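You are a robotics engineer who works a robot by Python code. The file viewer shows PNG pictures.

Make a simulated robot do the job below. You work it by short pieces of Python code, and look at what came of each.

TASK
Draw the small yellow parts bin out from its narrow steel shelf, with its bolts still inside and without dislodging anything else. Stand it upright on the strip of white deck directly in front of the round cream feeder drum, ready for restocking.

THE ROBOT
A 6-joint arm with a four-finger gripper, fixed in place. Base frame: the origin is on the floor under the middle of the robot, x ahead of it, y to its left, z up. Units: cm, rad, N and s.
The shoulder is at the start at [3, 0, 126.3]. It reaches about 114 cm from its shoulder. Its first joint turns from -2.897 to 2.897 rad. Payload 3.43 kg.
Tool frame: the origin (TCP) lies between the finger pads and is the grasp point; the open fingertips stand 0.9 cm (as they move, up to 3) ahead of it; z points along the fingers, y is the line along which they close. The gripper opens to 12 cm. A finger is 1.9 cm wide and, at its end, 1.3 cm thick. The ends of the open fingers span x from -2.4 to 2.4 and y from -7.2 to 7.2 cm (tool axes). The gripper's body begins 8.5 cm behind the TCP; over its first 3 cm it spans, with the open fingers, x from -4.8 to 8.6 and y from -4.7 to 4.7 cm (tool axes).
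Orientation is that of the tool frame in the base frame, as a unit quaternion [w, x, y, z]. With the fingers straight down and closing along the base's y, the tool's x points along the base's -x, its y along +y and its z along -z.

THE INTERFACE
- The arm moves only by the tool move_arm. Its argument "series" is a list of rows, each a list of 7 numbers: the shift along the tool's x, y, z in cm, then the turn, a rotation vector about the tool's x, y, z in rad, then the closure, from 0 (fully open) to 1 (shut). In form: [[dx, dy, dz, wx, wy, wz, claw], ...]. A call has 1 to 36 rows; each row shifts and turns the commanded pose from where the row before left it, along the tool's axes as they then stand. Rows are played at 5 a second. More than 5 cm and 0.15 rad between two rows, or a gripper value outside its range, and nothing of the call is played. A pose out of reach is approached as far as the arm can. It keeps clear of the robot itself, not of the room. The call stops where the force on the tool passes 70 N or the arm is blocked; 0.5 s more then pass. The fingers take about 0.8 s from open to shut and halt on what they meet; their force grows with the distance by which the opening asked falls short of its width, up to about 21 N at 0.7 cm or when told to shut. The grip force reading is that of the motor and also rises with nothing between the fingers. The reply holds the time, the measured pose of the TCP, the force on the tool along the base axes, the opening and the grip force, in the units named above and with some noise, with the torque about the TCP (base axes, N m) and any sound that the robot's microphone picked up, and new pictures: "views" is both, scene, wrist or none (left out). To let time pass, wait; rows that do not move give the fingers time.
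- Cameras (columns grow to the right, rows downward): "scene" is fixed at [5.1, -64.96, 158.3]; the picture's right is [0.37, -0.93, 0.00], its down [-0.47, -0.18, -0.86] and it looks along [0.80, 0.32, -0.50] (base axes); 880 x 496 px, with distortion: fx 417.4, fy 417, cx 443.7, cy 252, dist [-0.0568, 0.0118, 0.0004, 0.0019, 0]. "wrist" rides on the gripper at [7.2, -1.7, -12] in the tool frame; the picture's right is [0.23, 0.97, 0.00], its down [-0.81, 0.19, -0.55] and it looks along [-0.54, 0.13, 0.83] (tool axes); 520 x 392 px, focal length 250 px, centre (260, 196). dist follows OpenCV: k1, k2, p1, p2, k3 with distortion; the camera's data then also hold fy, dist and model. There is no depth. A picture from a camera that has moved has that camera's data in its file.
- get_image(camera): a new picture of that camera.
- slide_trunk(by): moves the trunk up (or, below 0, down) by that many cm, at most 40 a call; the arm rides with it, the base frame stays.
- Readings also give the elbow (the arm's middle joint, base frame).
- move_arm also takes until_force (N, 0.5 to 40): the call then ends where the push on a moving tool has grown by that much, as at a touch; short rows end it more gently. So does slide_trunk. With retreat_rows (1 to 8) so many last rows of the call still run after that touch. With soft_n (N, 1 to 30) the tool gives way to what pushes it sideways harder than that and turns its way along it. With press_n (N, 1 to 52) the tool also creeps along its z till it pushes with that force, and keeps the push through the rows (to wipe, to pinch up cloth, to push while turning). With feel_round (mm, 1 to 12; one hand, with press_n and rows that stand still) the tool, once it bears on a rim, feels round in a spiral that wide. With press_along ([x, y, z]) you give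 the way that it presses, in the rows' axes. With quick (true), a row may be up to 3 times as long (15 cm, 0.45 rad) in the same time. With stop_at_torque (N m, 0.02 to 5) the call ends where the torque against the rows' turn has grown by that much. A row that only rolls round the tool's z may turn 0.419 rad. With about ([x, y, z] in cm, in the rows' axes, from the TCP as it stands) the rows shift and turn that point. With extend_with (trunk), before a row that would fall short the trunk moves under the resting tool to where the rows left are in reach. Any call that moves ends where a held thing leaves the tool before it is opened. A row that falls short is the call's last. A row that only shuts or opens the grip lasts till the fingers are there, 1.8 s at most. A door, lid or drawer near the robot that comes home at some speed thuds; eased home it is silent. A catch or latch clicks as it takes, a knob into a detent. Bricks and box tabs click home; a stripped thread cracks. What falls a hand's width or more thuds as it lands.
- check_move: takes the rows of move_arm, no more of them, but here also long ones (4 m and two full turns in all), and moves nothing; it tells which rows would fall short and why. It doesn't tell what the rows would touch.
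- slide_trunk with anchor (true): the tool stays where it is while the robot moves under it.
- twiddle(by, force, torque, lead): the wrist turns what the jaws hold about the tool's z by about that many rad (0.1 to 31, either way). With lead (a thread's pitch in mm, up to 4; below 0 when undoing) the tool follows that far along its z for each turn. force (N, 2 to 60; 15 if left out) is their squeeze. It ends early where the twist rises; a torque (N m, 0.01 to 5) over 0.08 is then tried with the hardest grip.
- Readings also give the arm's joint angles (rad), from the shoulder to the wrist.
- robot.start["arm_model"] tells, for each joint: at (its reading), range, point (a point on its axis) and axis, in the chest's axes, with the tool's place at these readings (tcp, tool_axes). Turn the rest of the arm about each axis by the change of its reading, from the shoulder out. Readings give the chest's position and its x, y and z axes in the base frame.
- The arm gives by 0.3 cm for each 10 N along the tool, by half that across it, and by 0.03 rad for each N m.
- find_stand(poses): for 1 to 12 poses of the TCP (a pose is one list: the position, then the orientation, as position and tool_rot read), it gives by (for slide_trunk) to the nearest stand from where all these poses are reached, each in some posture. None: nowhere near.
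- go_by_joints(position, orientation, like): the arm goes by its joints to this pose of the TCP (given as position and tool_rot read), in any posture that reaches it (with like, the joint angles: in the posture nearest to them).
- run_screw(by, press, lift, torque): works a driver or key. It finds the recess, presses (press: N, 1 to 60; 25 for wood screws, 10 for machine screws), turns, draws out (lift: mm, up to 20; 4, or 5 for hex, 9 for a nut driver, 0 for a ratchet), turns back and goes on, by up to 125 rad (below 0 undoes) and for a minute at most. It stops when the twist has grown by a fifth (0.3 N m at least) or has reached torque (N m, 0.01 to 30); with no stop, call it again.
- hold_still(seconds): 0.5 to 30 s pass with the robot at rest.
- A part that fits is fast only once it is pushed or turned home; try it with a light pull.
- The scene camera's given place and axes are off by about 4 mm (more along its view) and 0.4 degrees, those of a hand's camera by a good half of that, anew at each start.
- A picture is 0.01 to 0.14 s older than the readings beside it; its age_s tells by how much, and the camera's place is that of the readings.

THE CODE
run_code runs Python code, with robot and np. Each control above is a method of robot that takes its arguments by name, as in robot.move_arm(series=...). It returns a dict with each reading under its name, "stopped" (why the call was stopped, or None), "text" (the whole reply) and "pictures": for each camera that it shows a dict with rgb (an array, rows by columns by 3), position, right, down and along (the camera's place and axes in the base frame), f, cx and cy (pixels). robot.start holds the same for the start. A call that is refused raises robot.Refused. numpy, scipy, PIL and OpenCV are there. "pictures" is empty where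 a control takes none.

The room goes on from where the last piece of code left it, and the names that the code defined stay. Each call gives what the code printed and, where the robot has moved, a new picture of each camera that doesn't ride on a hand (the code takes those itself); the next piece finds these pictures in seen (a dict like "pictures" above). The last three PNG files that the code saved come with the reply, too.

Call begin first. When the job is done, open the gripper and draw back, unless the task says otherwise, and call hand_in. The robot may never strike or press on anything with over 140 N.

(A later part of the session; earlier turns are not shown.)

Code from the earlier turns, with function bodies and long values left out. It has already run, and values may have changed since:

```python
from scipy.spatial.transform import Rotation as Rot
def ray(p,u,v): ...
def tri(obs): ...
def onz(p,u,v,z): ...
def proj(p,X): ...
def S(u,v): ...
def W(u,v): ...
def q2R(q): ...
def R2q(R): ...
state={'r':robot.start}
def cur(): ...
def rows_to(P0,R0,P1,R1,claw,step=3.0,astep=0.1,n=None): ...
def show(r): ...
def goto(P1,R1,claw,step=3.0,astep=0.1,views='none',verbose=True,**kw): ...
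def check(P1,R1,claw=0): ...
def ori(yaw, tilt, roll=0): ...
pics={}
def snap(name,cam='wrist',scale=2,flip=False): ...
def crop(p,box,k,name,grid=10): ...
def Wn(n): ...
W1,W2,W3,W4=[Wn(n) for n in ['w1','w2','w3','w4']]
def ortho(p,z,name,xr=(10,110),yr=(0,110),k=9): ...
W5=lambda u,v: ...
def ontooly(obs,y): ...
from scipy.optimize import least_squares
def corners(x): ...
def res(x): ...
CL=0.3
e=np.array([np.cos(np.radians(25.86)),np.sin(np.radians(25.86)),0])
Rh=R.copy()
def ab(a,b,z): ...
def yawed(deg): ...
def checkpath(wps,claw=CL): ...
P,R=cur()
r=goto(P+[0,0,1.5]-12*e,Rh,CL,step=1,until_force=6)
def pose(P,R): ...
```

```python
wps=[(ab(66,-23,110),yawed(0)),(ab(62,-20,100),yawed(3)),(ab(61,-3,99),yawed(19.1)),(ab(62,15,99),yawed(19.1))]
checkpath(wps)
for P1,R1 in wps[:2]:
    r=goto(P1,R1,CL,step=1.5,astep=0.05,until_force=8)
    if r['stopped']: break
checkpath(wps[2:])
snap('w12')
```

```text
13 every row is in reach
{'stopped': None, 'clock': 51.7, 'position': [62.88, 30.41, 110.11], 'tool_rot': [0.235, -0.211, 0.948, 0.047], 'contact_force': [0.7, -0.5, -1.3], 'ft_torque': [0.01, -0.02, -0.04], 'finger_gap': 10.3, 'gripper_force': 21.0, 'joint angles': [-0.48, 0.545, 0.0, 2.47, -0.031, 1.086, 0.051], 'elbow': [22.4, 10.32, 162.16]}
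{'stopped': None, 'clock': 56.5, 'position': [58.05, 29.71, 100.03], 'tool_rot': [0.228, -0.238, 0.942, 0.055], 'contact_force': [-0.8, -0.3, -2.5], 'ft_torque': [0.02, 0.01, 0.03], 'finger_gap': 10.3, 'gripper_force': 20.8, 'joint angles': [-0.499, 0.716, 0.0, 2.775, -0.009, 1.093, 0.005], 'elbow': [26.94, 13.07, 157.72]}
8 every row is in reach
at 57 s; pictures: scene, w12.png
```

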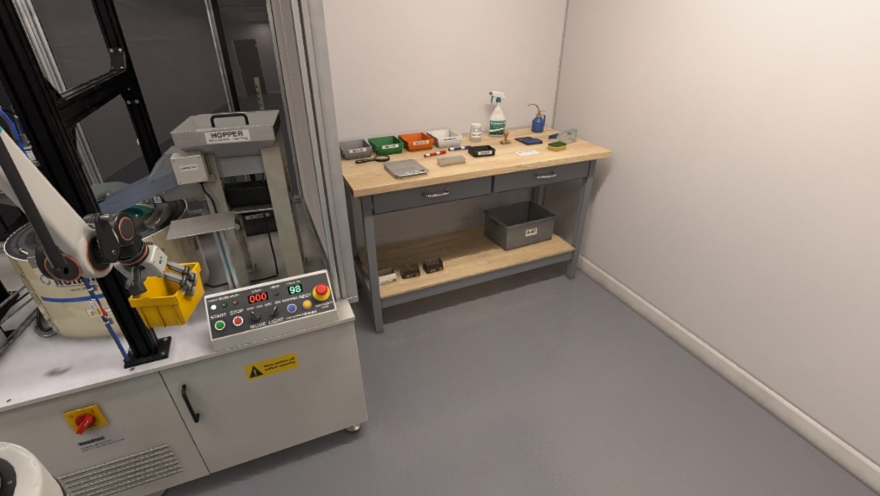

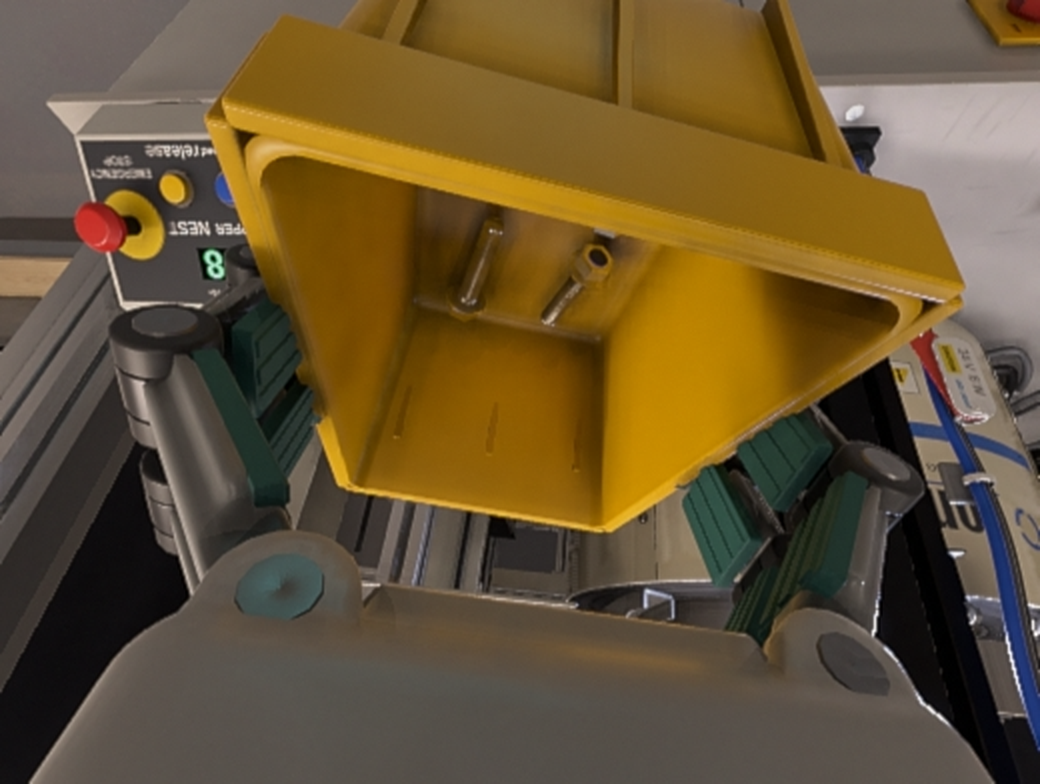

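```python
W12=Wn('w12')
def toab(X): return np.round([(X[0]+X[1])/2**.5,(X[1]-X[0])/2**.5,X[2]],1)
for n,o in [('tag',[W12(965,380),W2(845,98),W4(437,343),W1(818,218)]),('clip',[W12(977,480),W2(848,149),W4(418,385),W1(811,260)]),('bracket L',[W2(1018,243),W4(531,520),W1(868,343)])]:
    X,er=tri(o);print(n,X,er,toab(X))
```

```text
tag [51.61 55.51 90.26] [0.1, 0.11, 0.07, 0.13] [75.7  2.8 90.3]
clip [52.51 55.43 96.08] [0.08, 0.16, 0.11, 0.11] [76.3  2.1 96.1]
bracket L [ 47.76  68.6  102.94] [0.89, 1.72, 0.84] [ 82.3  14.7 102.9]
at 57 s; pictures: none, as the robot has not moved
```

```python
for P1,R1 in wps[2:]:
    r=goto(P1,R1,CL,step=1.5,astep=0.05,until_force=6)
    if r['stopped']: break
snap('w13')
H=crop(pics['w2'],(400,90,520,220),7,'h')
I=crop(pics['w4'],(170,215,310,310),7,'i')
```

```text
{'stopped': None, 'clock': 63.8, 'position': [45.12, 40.9, 98.83], 'tool_rot': [0.221, -0.37, 0.898, 0.088], 'contact_force': [-0.4, -0.8, -2.3], 'ft_torque': [0.0, 0.02, 0.0], 'finger_gap': 10.3, 'gripper_force': 20.3, 'joint angles': [-0.771, 0.714, 0.0, 2.878, 0.0, 1.087, -0.012], 'elbow': [22.49, 18.71, 157.87]}
{'stopped': None, 'clock': 71.4, 'position': [33.46, 54.74, 99.05], 'tool_rot': [0.22, -0.367, 0.9, 0.086], 'contact_force': [0.1, -0.6, -2.5], 'ft_torque': [-0.01, 0.0, 0.0], 'finger_gap': 10.3, 'gripper_force': 19.9, 'joint angles': [-1.129, 0.742, 0.0, 2.786, -0.185, 1.124, 0.398], 'elbow': [15.01, 25.52, 157.12]}
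at 71 s; pictures: scene, w13.png, h.png, i.png
```

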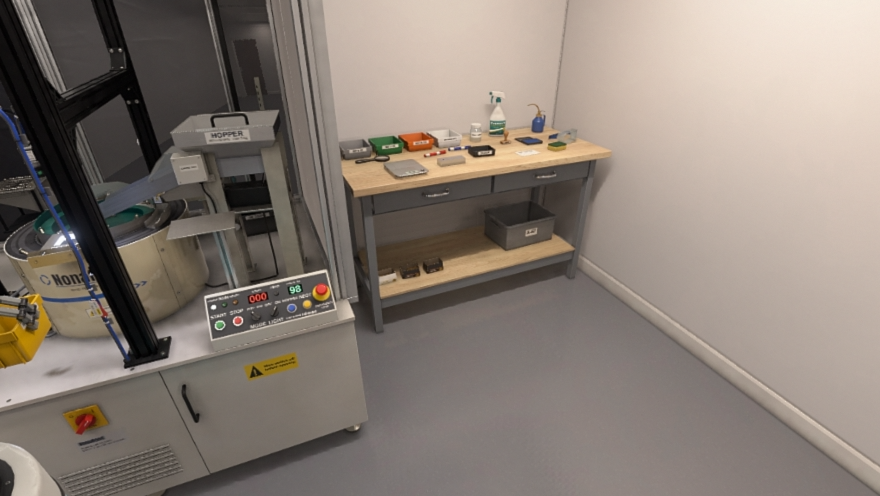

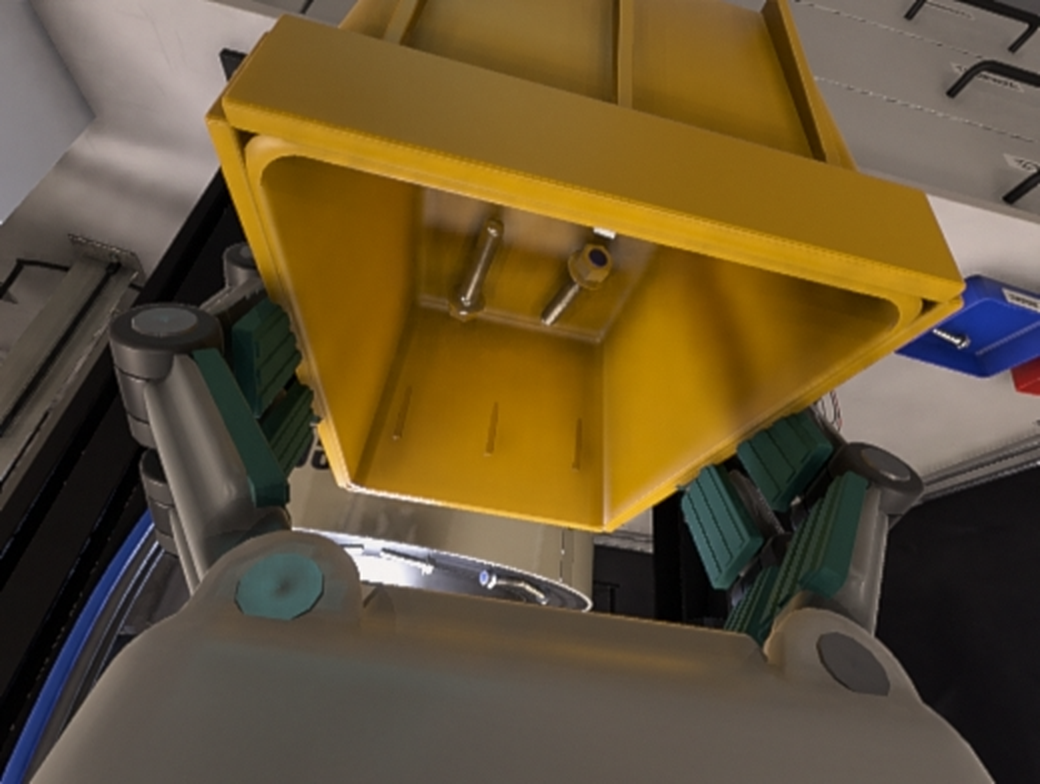

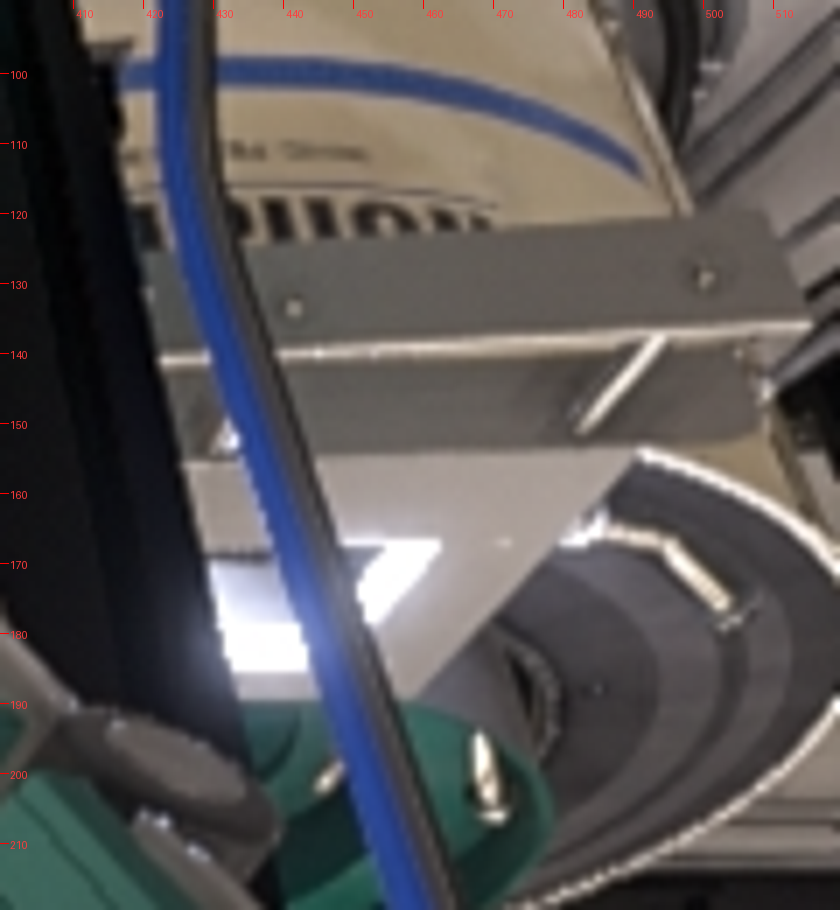

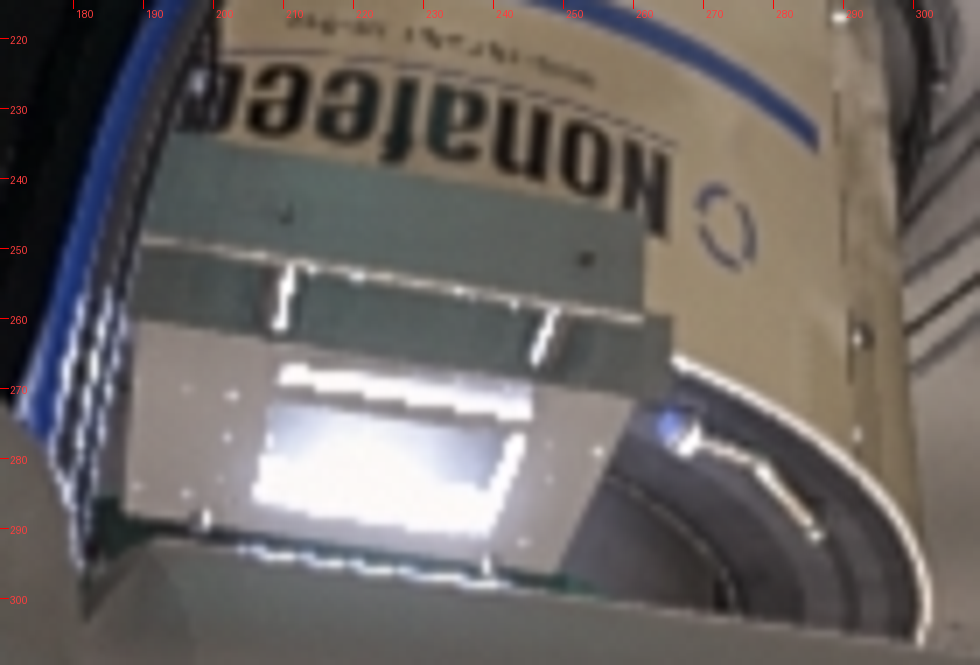

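```python
for n,o in [('low end',[H(765,208),I(643,214),S(112,657)]),('top end',[H(812,325),I(643,320),S(98,620)]),('screw',[H(705,277),I(586,259),S(125,637)]),('screw2',[H(294,307),I(287,215)]),('lamp',[H(640,452),I(642,398)]),('lamp2',[H(412,700),I(558,572)])]:
    X,er=tri(o);print(n,X,er,toab(X))
# drum base outline
pts=np.array([onz(*o,67.5)[:2] for o in [W4(450,348),W4(500,358),W4(545,382),W4(578,410),W1(720,175),W1(660,178),W1(610,200),W1(580,222),S(300,903),S(400,897),S(220,897),S(560,855),S(650,795),S(720,715)]])
f=least_squares(lambda x:np.hypot(*(pts-x[:2]).T)-x[2],[80,90,26]);print(f.x,toab([*f.x[:2],0]),f.fun.round(1))
for o in [W4(520,228),W4(700,266),S(300,1065),S(100,1125),W1(900,70)]: print('edge',toab(onz(*o,67.5)))
print(state['r']['trunk travel left (down, up)'])
```

```text
low end [ 46.95  66.11 103.45] [0.22, 0.13, 0.33] [ 79.9  13.5 103.4]
top end [ 47.25  66.64 106.26] [0.08, 0.06, 0.1] [ 80.5  13.7 106.3]
screw [ 48.11  65.44 104.83] [0.21, 0.21, 0.41] [ 80.3  12.3 104.8]
screw2 [ 53.78  59.98 105.  ] [0.04, 0.04] [ 80.4   4.4 105. ]
lamp [ 52.27  74.45 103.03] [0.16, 0.16] [ 89.6  15.7 103. ]
lamp2 [ 61.77  84.19 102.64] [0.0, 0.0] [103.2  15.9 102.6]
[79.32902533 91.06426455 26.25300577] [120.5   8.3   0. ] [-0.3 -0.4 -0.8 -0.1 -0.8 -0.  -0.5  0.6 -0.1  0.3  0.9  1.7  0.1 -0.6]
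edge [72.3  9.9 67.5]
edge [71.5 35.3 67.5]
edge [72.9 13.5 67.5]
edge [71.7 27.1 67.5]
edge [71.6 11.8 67.5]
[-25.0, 29.0]
at 71 s; pictures: none, as the robot has not moved
```

```python
r=robot.slide_trunk(by=-19,until_force=8);state['r']=r;show(r);print(r['trunk travel left (down, up)'])
Rp=yawed(19.1)
checkpath([(ab(83,14.5,78.5),Rp),(ab(83,14.5,74),Rp)])
snap('w14')
```

```text
{'stopped': None, 'clock': 83.8, 'position': [33.21, 54.57, 80.27], 'tool_rot': [0.22, -0.366, 0.9, 0.086], 'contact_force': [0.7, 0.4, -1.4], 'ft_torque': [0.0, 0.02, 0.01], 'finger_gap': 10.3, 'gripper_force': 20.3, 'joint angles': [-1.129, 0.747, 0.0, 2.791, -0.183, 1.124, 0.396], 'elbow': [15.49, 25.65, 138.06]}
[-6.0, 48.0]
6 every row is in reach
at 84 s; pictures: scene, w14.png
```

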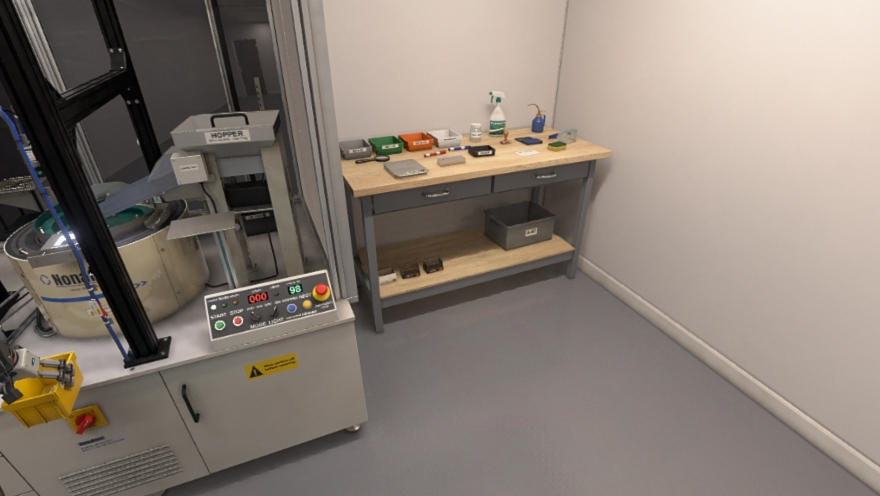

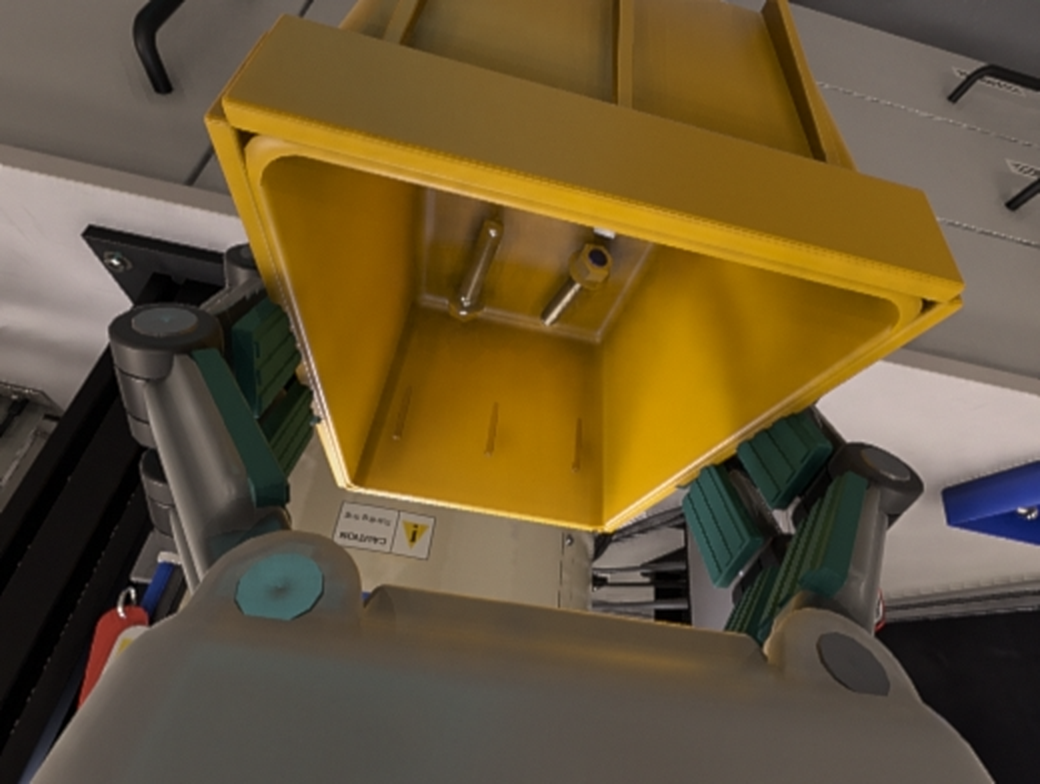

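```python
r=goto(ab(77,14.7,78),Rp,CL,step=1,until_force=4)
snap('w15')
s=snap('s15','scene',1)
_=crop(s,(0,230,220,450),5,'j',grid=20)
```

```text
{'stopped': None, 'clock': 90.2, 'position': [44.15, 64.91, 77.83], 'tool_rot': [0.222, -0.371, 0.897, 0.088], 'contact_force': [0.0, 0.3, -2.0], 'ft_torque': [-0.01, 0.01, 0.0], 'finger_gap': 10.3, 'gripper_force': 20.2, 'joint angles': [-1.047, 0.956, 0.0, 2.548, -0.147, 1.105, 0.3], 'elbow': [19.88, 29.22, 131.65]}
at 90 s; pictures: scene, w15.png, s15.png, j.png
```

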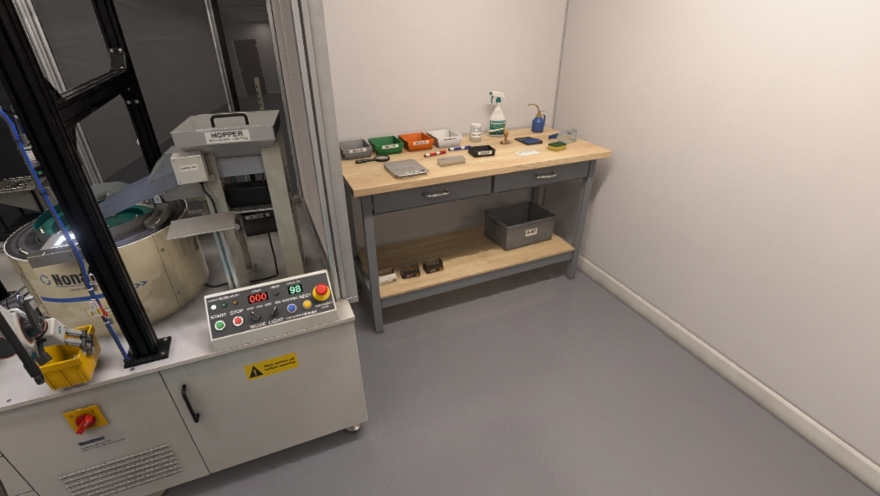

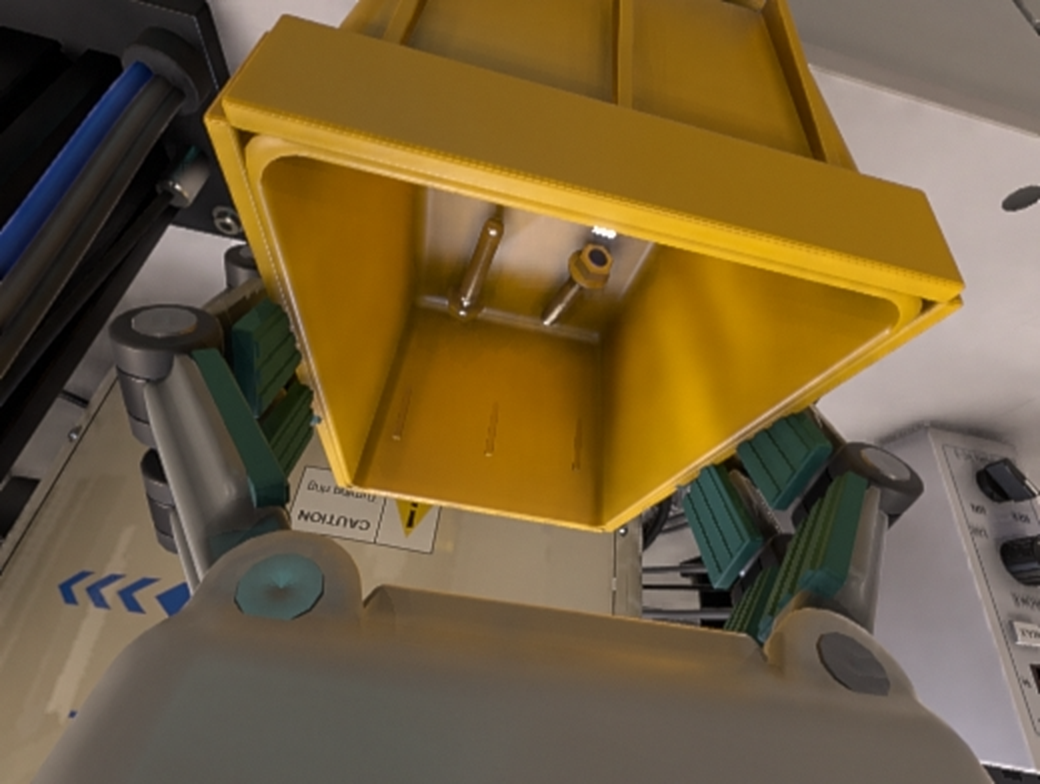

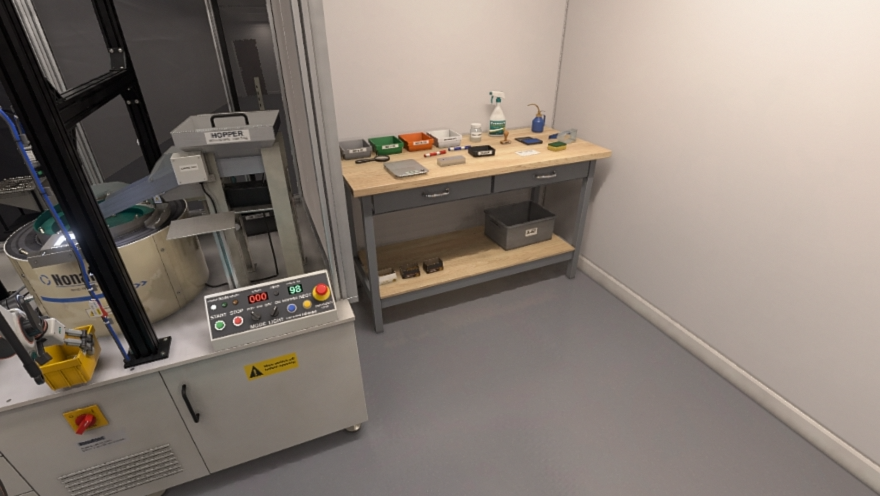

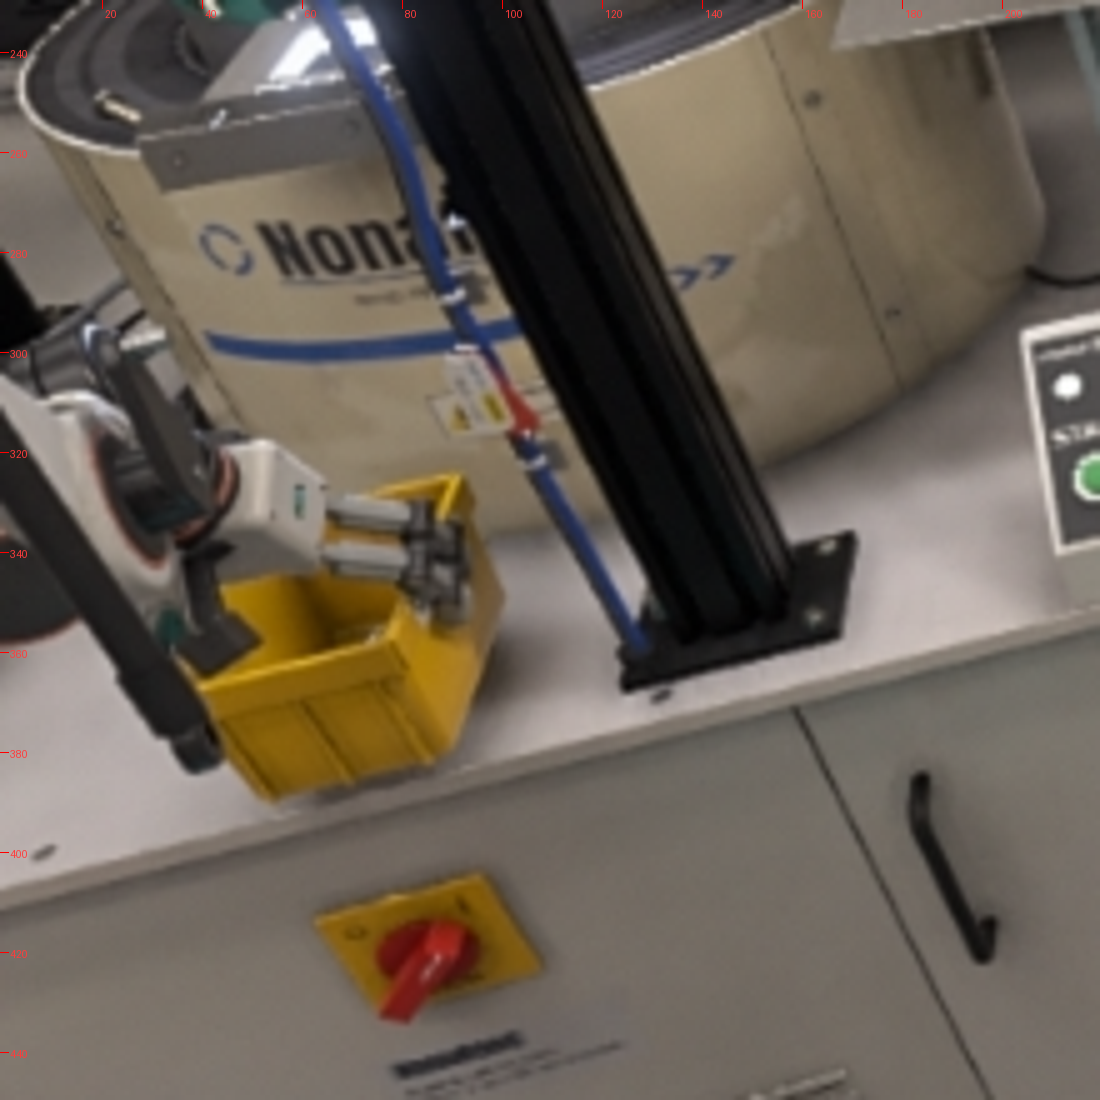

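```python
r=goto(ab(83,14.5,77),Rp,CL,step=0.7,until_force=4)
if not r['stopped']:
    r=goto(ab(83,14.5,74.4),Rp,CL,step=0.15,until_force=3)
    r=robot.hold_still(seconds=0.8);state['r']=r;show(r)
snap('w16')
s=robot.get_image(camera='scene')['pictures']['scene']
_=crop(s,(0,230,220,450),5,'j',grid=20)
```

```text
{'stopped': None, 'clock': 93.1, 'position': [48.25, 68.93, 77.13], 'tool_rot': [0.222, -0.367, 0.899, 0.085], 'contact_force': [-0.7, -0.5, -2.7], 'ft_torque': [0.0, -0.03, -0.01], 'finger_gap': 10.3, 'gripper_force': 20.6, 'joint angles': [-1.026, 1.052, 0.0, 2.433, -0.14, 1.105, 0.286], 'elbow': [21.86, 31.06, 128.06]}
STOPPED clock: 96.4
position: [48.33, 68.9, 75.36]
tool_rot: [0.219, -0.367, 0.9, 0.087]
contact_force: [0.1, 0.1, -0.5]
ft_torque: [-0.1, 0.07, -0.02]
finger_gap: 10.3
gripper_force: 19.8
joint angles: [-1.023, 1.086, 0.0, 2.45, -0.133, 1.107, 0.281]
elbow: [22.34, 31.53, 127.06]
joints allow a turn about the tool's z of: [2.618, -3.142]
trunk travel left (down, up): [-6.2, 47.8]
chest position: [0.3, 0.43, 107.49]
chest axes: [[1.0, 0.0, -0.0024], [0.0, 1.0, -0.0039], [0.0024, 0.0039, 1.0]]
stopped in row 14: the force on the tool changed by as much as was asked; the commanded pose now lies on the row's line, as far along as the tool got
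{'stopped': "stopped in row 14: the force on the tool changed by as much as was asked; the commanded pose now lies on the row's line, as far along as the tool got", 'clock': 96.4, 'position': [48.33, 68.9, 75.36], 'tool_rot': [0.219, -0.367, 0.9, 0.087], 'contact_force': [0.1, 0.1, -0.5], 'ft_torque': [-0.1, 0.07, -0.02], 'finger_gap': 10.3, 'gripper_force': 19.8, 'joint angles': [-1.023, 1.086, 0.0, 2.45, -0.133, 1.107, 0.281], 'elbow': [22.34, 31.53, 127.06]}
{'stopped': None, 'clock': 97.2, 'position': [48.32, 68.89, 75.36], 'tool_rot': [0.219, -0.367, 0.9, 0.087], 'contact_force': [1.2, 0.6, -0.4], 'ft_torque': [-0.09, 0.07, 0.0], 'finger_gap': 10.3, 'gripper_force': 20.8, 'joint angles': [-1.023, 1.086, 0.0, 2.45, -0.133, 1.107, 0.281], 'elbow': [22.34, 31.53, 127.06]}
at 97 s; pictures: scene, w16.png, j.png
```

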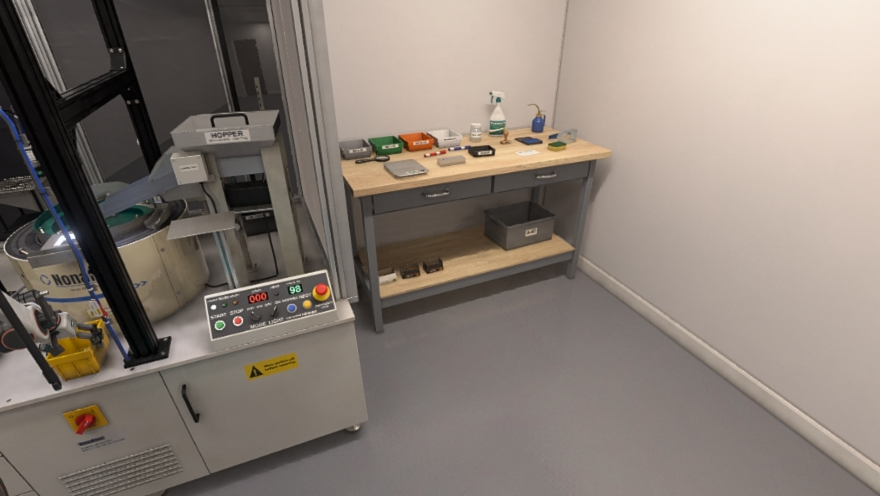

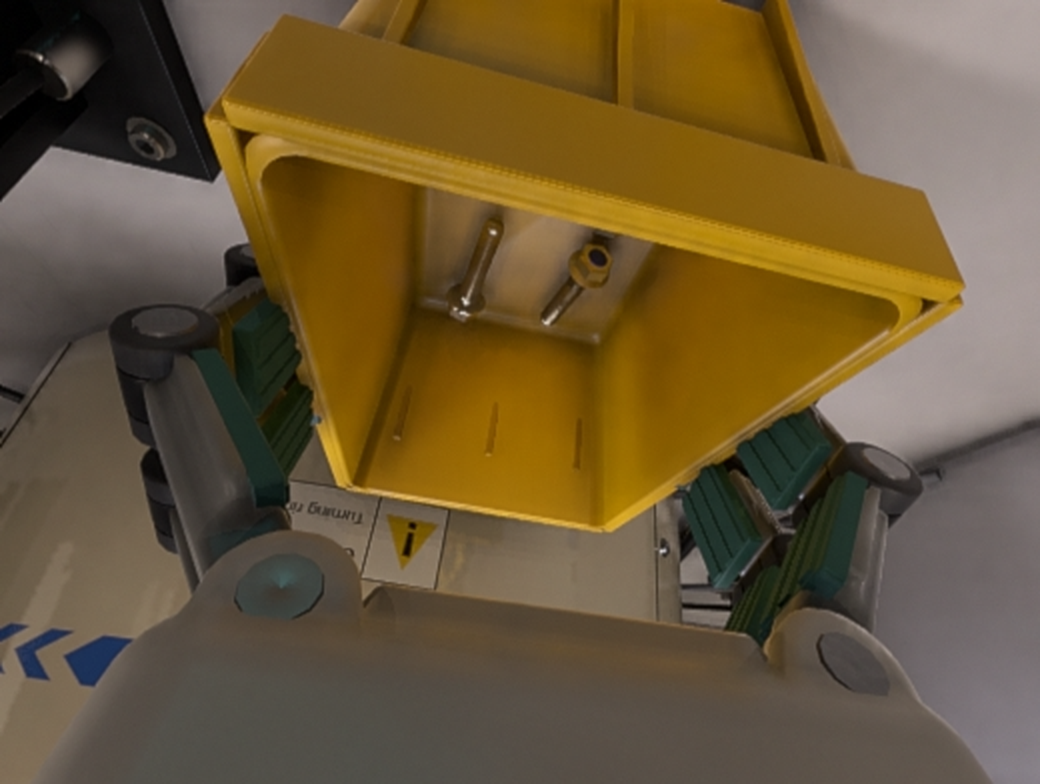

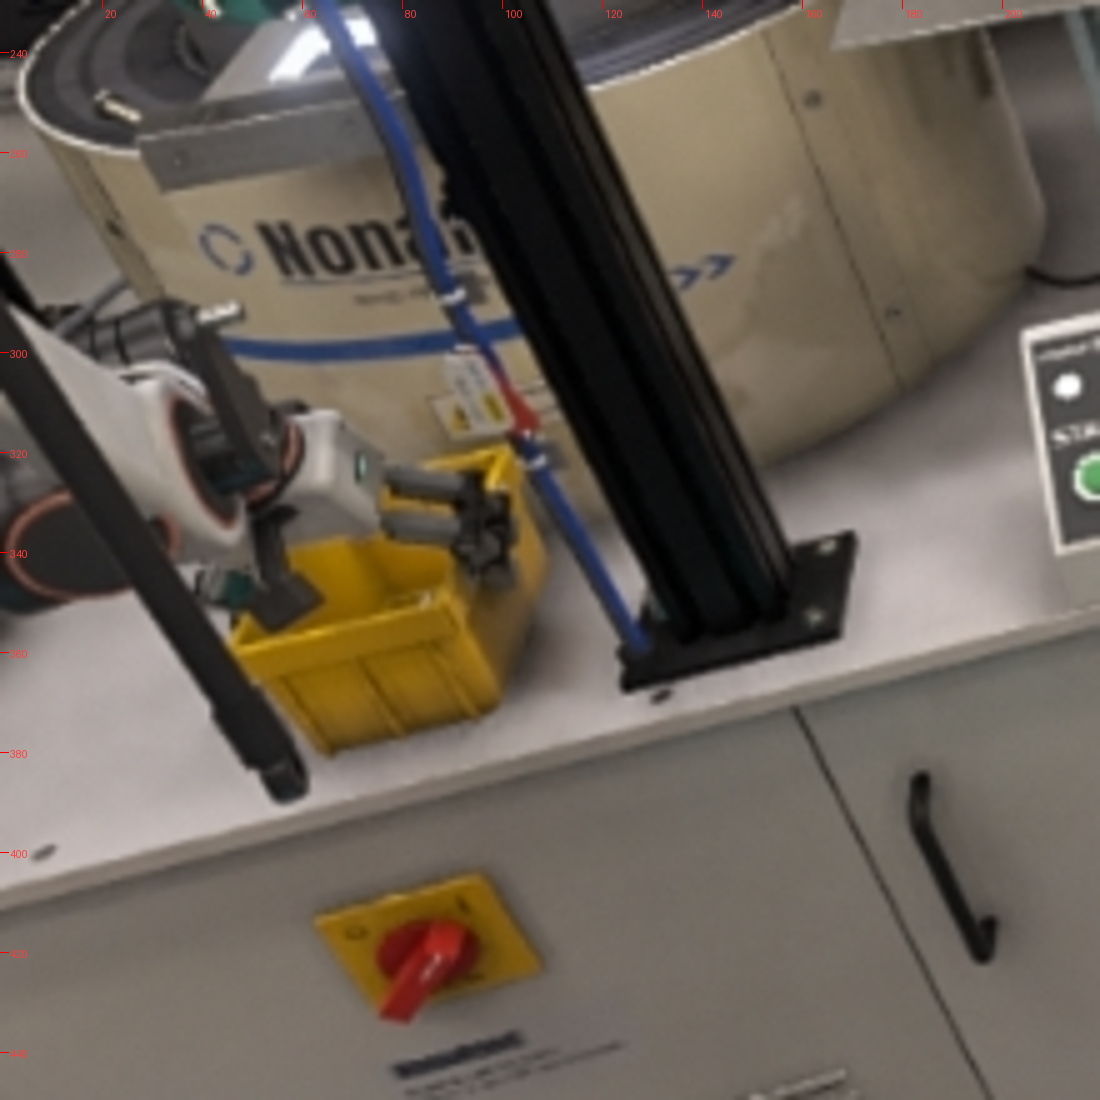

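```python
r=robot.move_arm(series=[[0,0,0,0,0,0,c] for c in (0.2,0.15,0.1,0.05,0,0,0)],views='none');state['r']=r;show(r)
if r['finger_gap']>11.7:
    P,R=cur()
    r=goto(P-R[:,2]*5,R,0,step=0.7,until_force=3)
snap('w17')
```

```text
{'stopped': None, 'clock': 99.1, 'position': [48.32, 68.89, 75.38], 'tool_rot': [0.218, -0.367, 0.9, 0.091], 'contact_force': [-0.9, -0.3, -0.3], 'ft_torque': [-0.02, -0.02, 0.01], 'finger_gap': 11.99, 'gripper_force': 0.0, 'joint angles': [-1.021, 1.086, 0.0, 2.45, -0.124, 1.107, 0.279], 'elbow': [22.34, 31.53, 127.06]}
{'stopped': None, 'clock': 101.6, 'position': [46.78, 67.42, 80.03], 'tool_rot': [0.218, -0.367, 0.9, 0.091], 'contact_force': [-0.1, -1.2, 0.8], 'ft_torque': [-0.02, 0.0, -0.02], 'finger_gap': 11.99, 'gripper_force': 0.0, 'joint angles': [-1.028, 0.967, 0.0, 2.438, -0.127, 1.108, 0.288], 'elbow': [20.84, 29.22, 130.99]}
at 102 s; pictures: scene, w17.png
```

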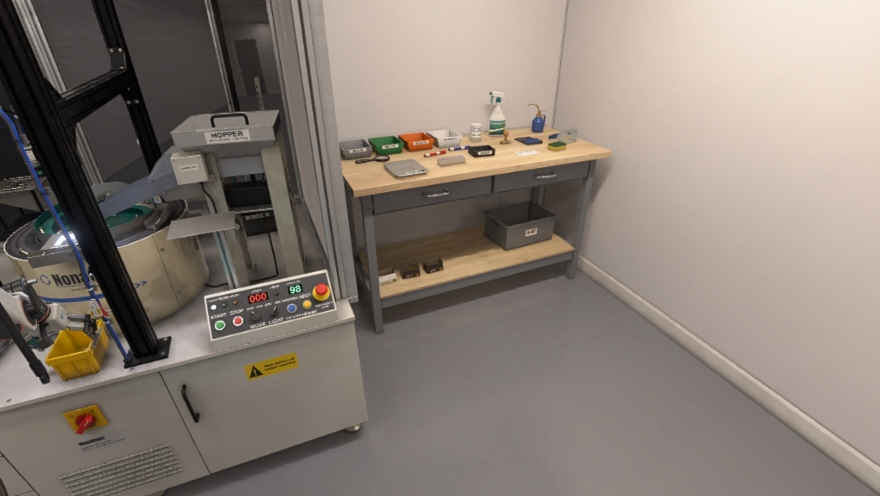

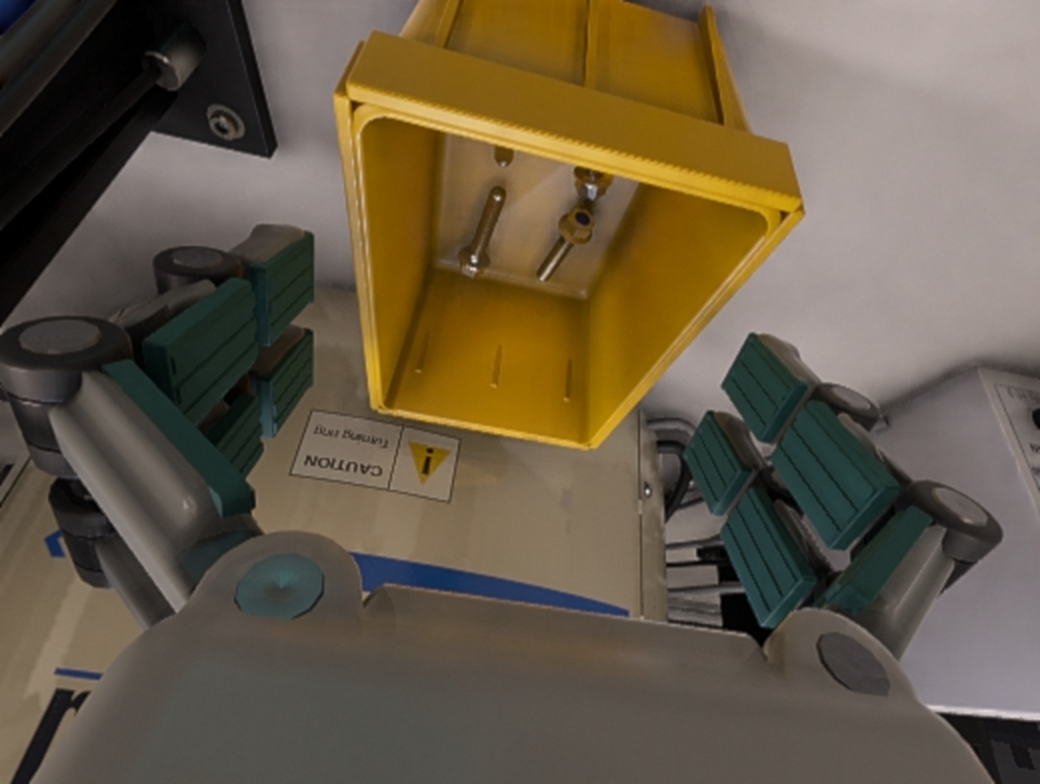

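```python
wps=[(ab(74,15.5,83),Rp),(ab(64,17,88),ori(45,15))]
checkpath(wps,0)
for P1,R1 in wps:
    r=goto(P1,R1,0,step=1.2,astep=0.05,until_force=5)
    if r['stopped']: break
r=robot.slide_trunk(by=12,until_force=8);state['r']=r;show(r)
r=robot.hold_still(seconds=1.5);state['r']=r
snap('w18')
s=robot.get_image(camera='scene')['pictures']['scene']
_=crop(s,(0,130,360,450),3,'j',grid=0)
```

```text
5 every row is in reach
{'stopped': None, 'clock': 104.9, 'position': [41.42, 63.12, 82.92], 'tool_rot': [0.221, -0.366, 0.9, 0.088], 'contact_force': [0.3, 0.0, 0.1], 'ft_torque': [-0.01, 0.0, 0.06], 'finger_gap': 11.99, 'gripper_force': 0.0, 'joint angles': [-1.072, 0.819, 0.0, 2.519, -0.157, 1.114, 0.333], 'elbow': [17.35, 26.8, 136.07]}
{'stopped': None, 'clock': 109.8, 'position': [33.13, 57.35, 87.94], 'tool_rot': [0.121, -0.383, 0.915, 0.044], 'contact_force': [-0.5, -0.5, -0.8], 'ft_torque': [0.01, -0.02, -0.04], 'finger_gap': 11.99, 'gripper_force': 0.0, 'joint angles': [-1.121, 0.62, 0.0, 2.456, -0.096, 1.326, 0.339], 'elbow': [13.46, 21.66, 141.3]}
{'stopped': None, 'clock': 117.8, 'position': [33.14, 57.23, 99.87], 'tool_rot': [0.121, -0.383, 0.915, 0.044], 'contact_force': [0.2, 1.2, 0.7], 'ft_torque': [-0.01, 0.02, -0.01], 'finger_gap': 11.99, 'gripper_force': 0.0, 'joint angles': [-1.121, 0.616, 0.0, 2.452, -0.096, 1.326, 0.339], 'elbow': [13.19, 21.49, 153.58]}
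at 119 s; pictures: scene, w18.png, j.png
```

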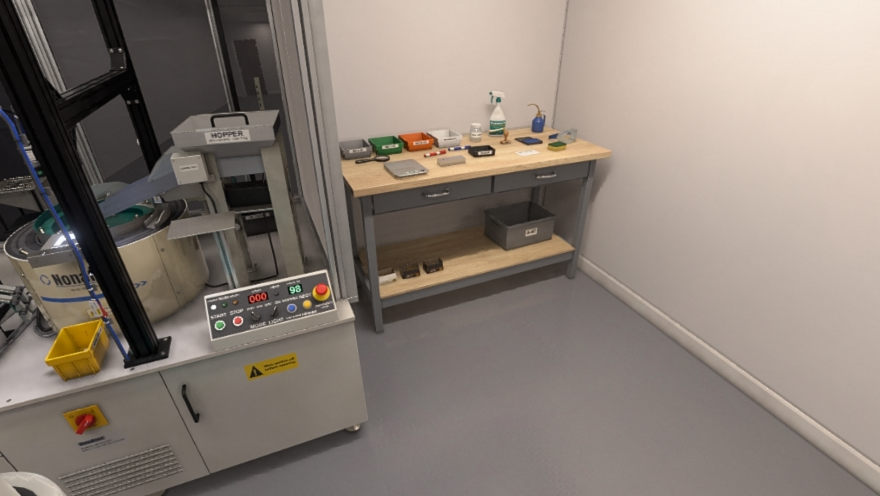

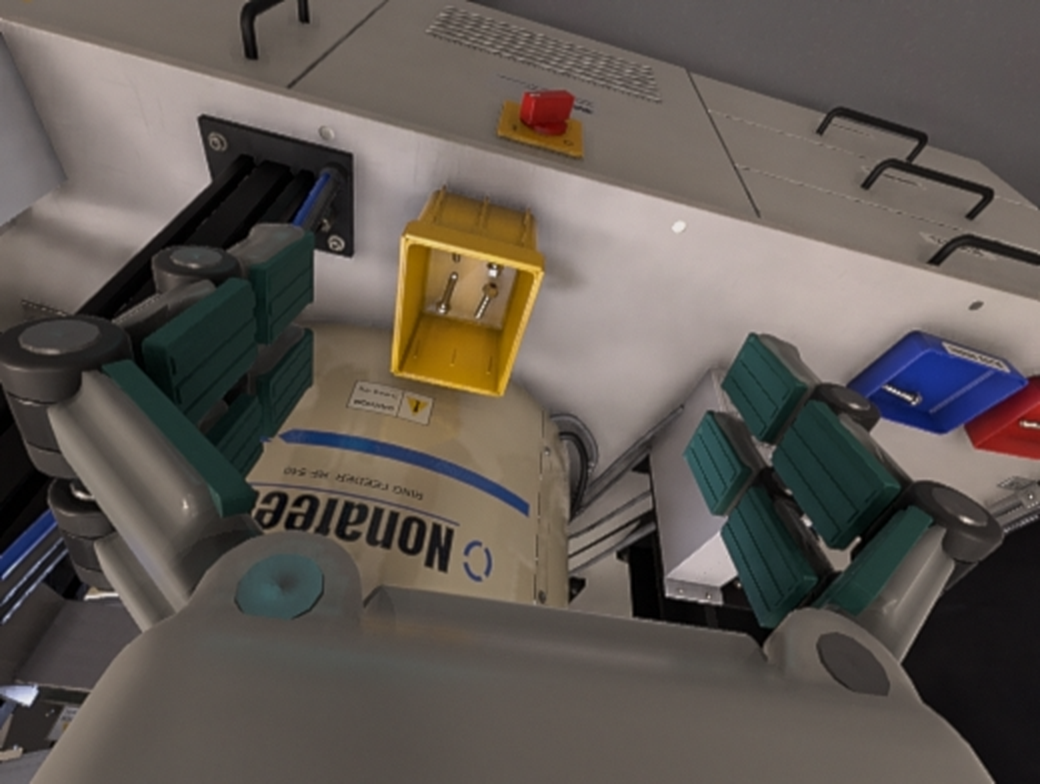

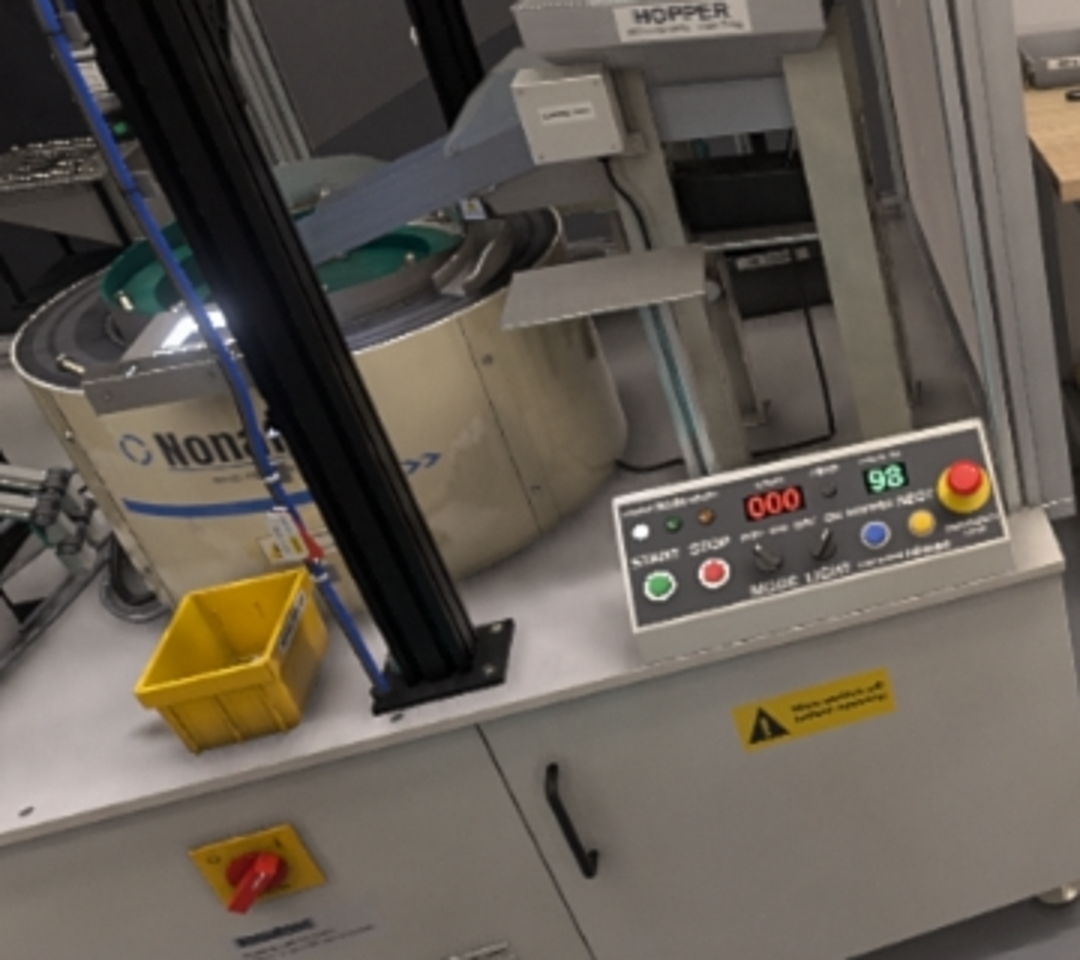

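Request:
hand_in()

```text
Handed in.
```

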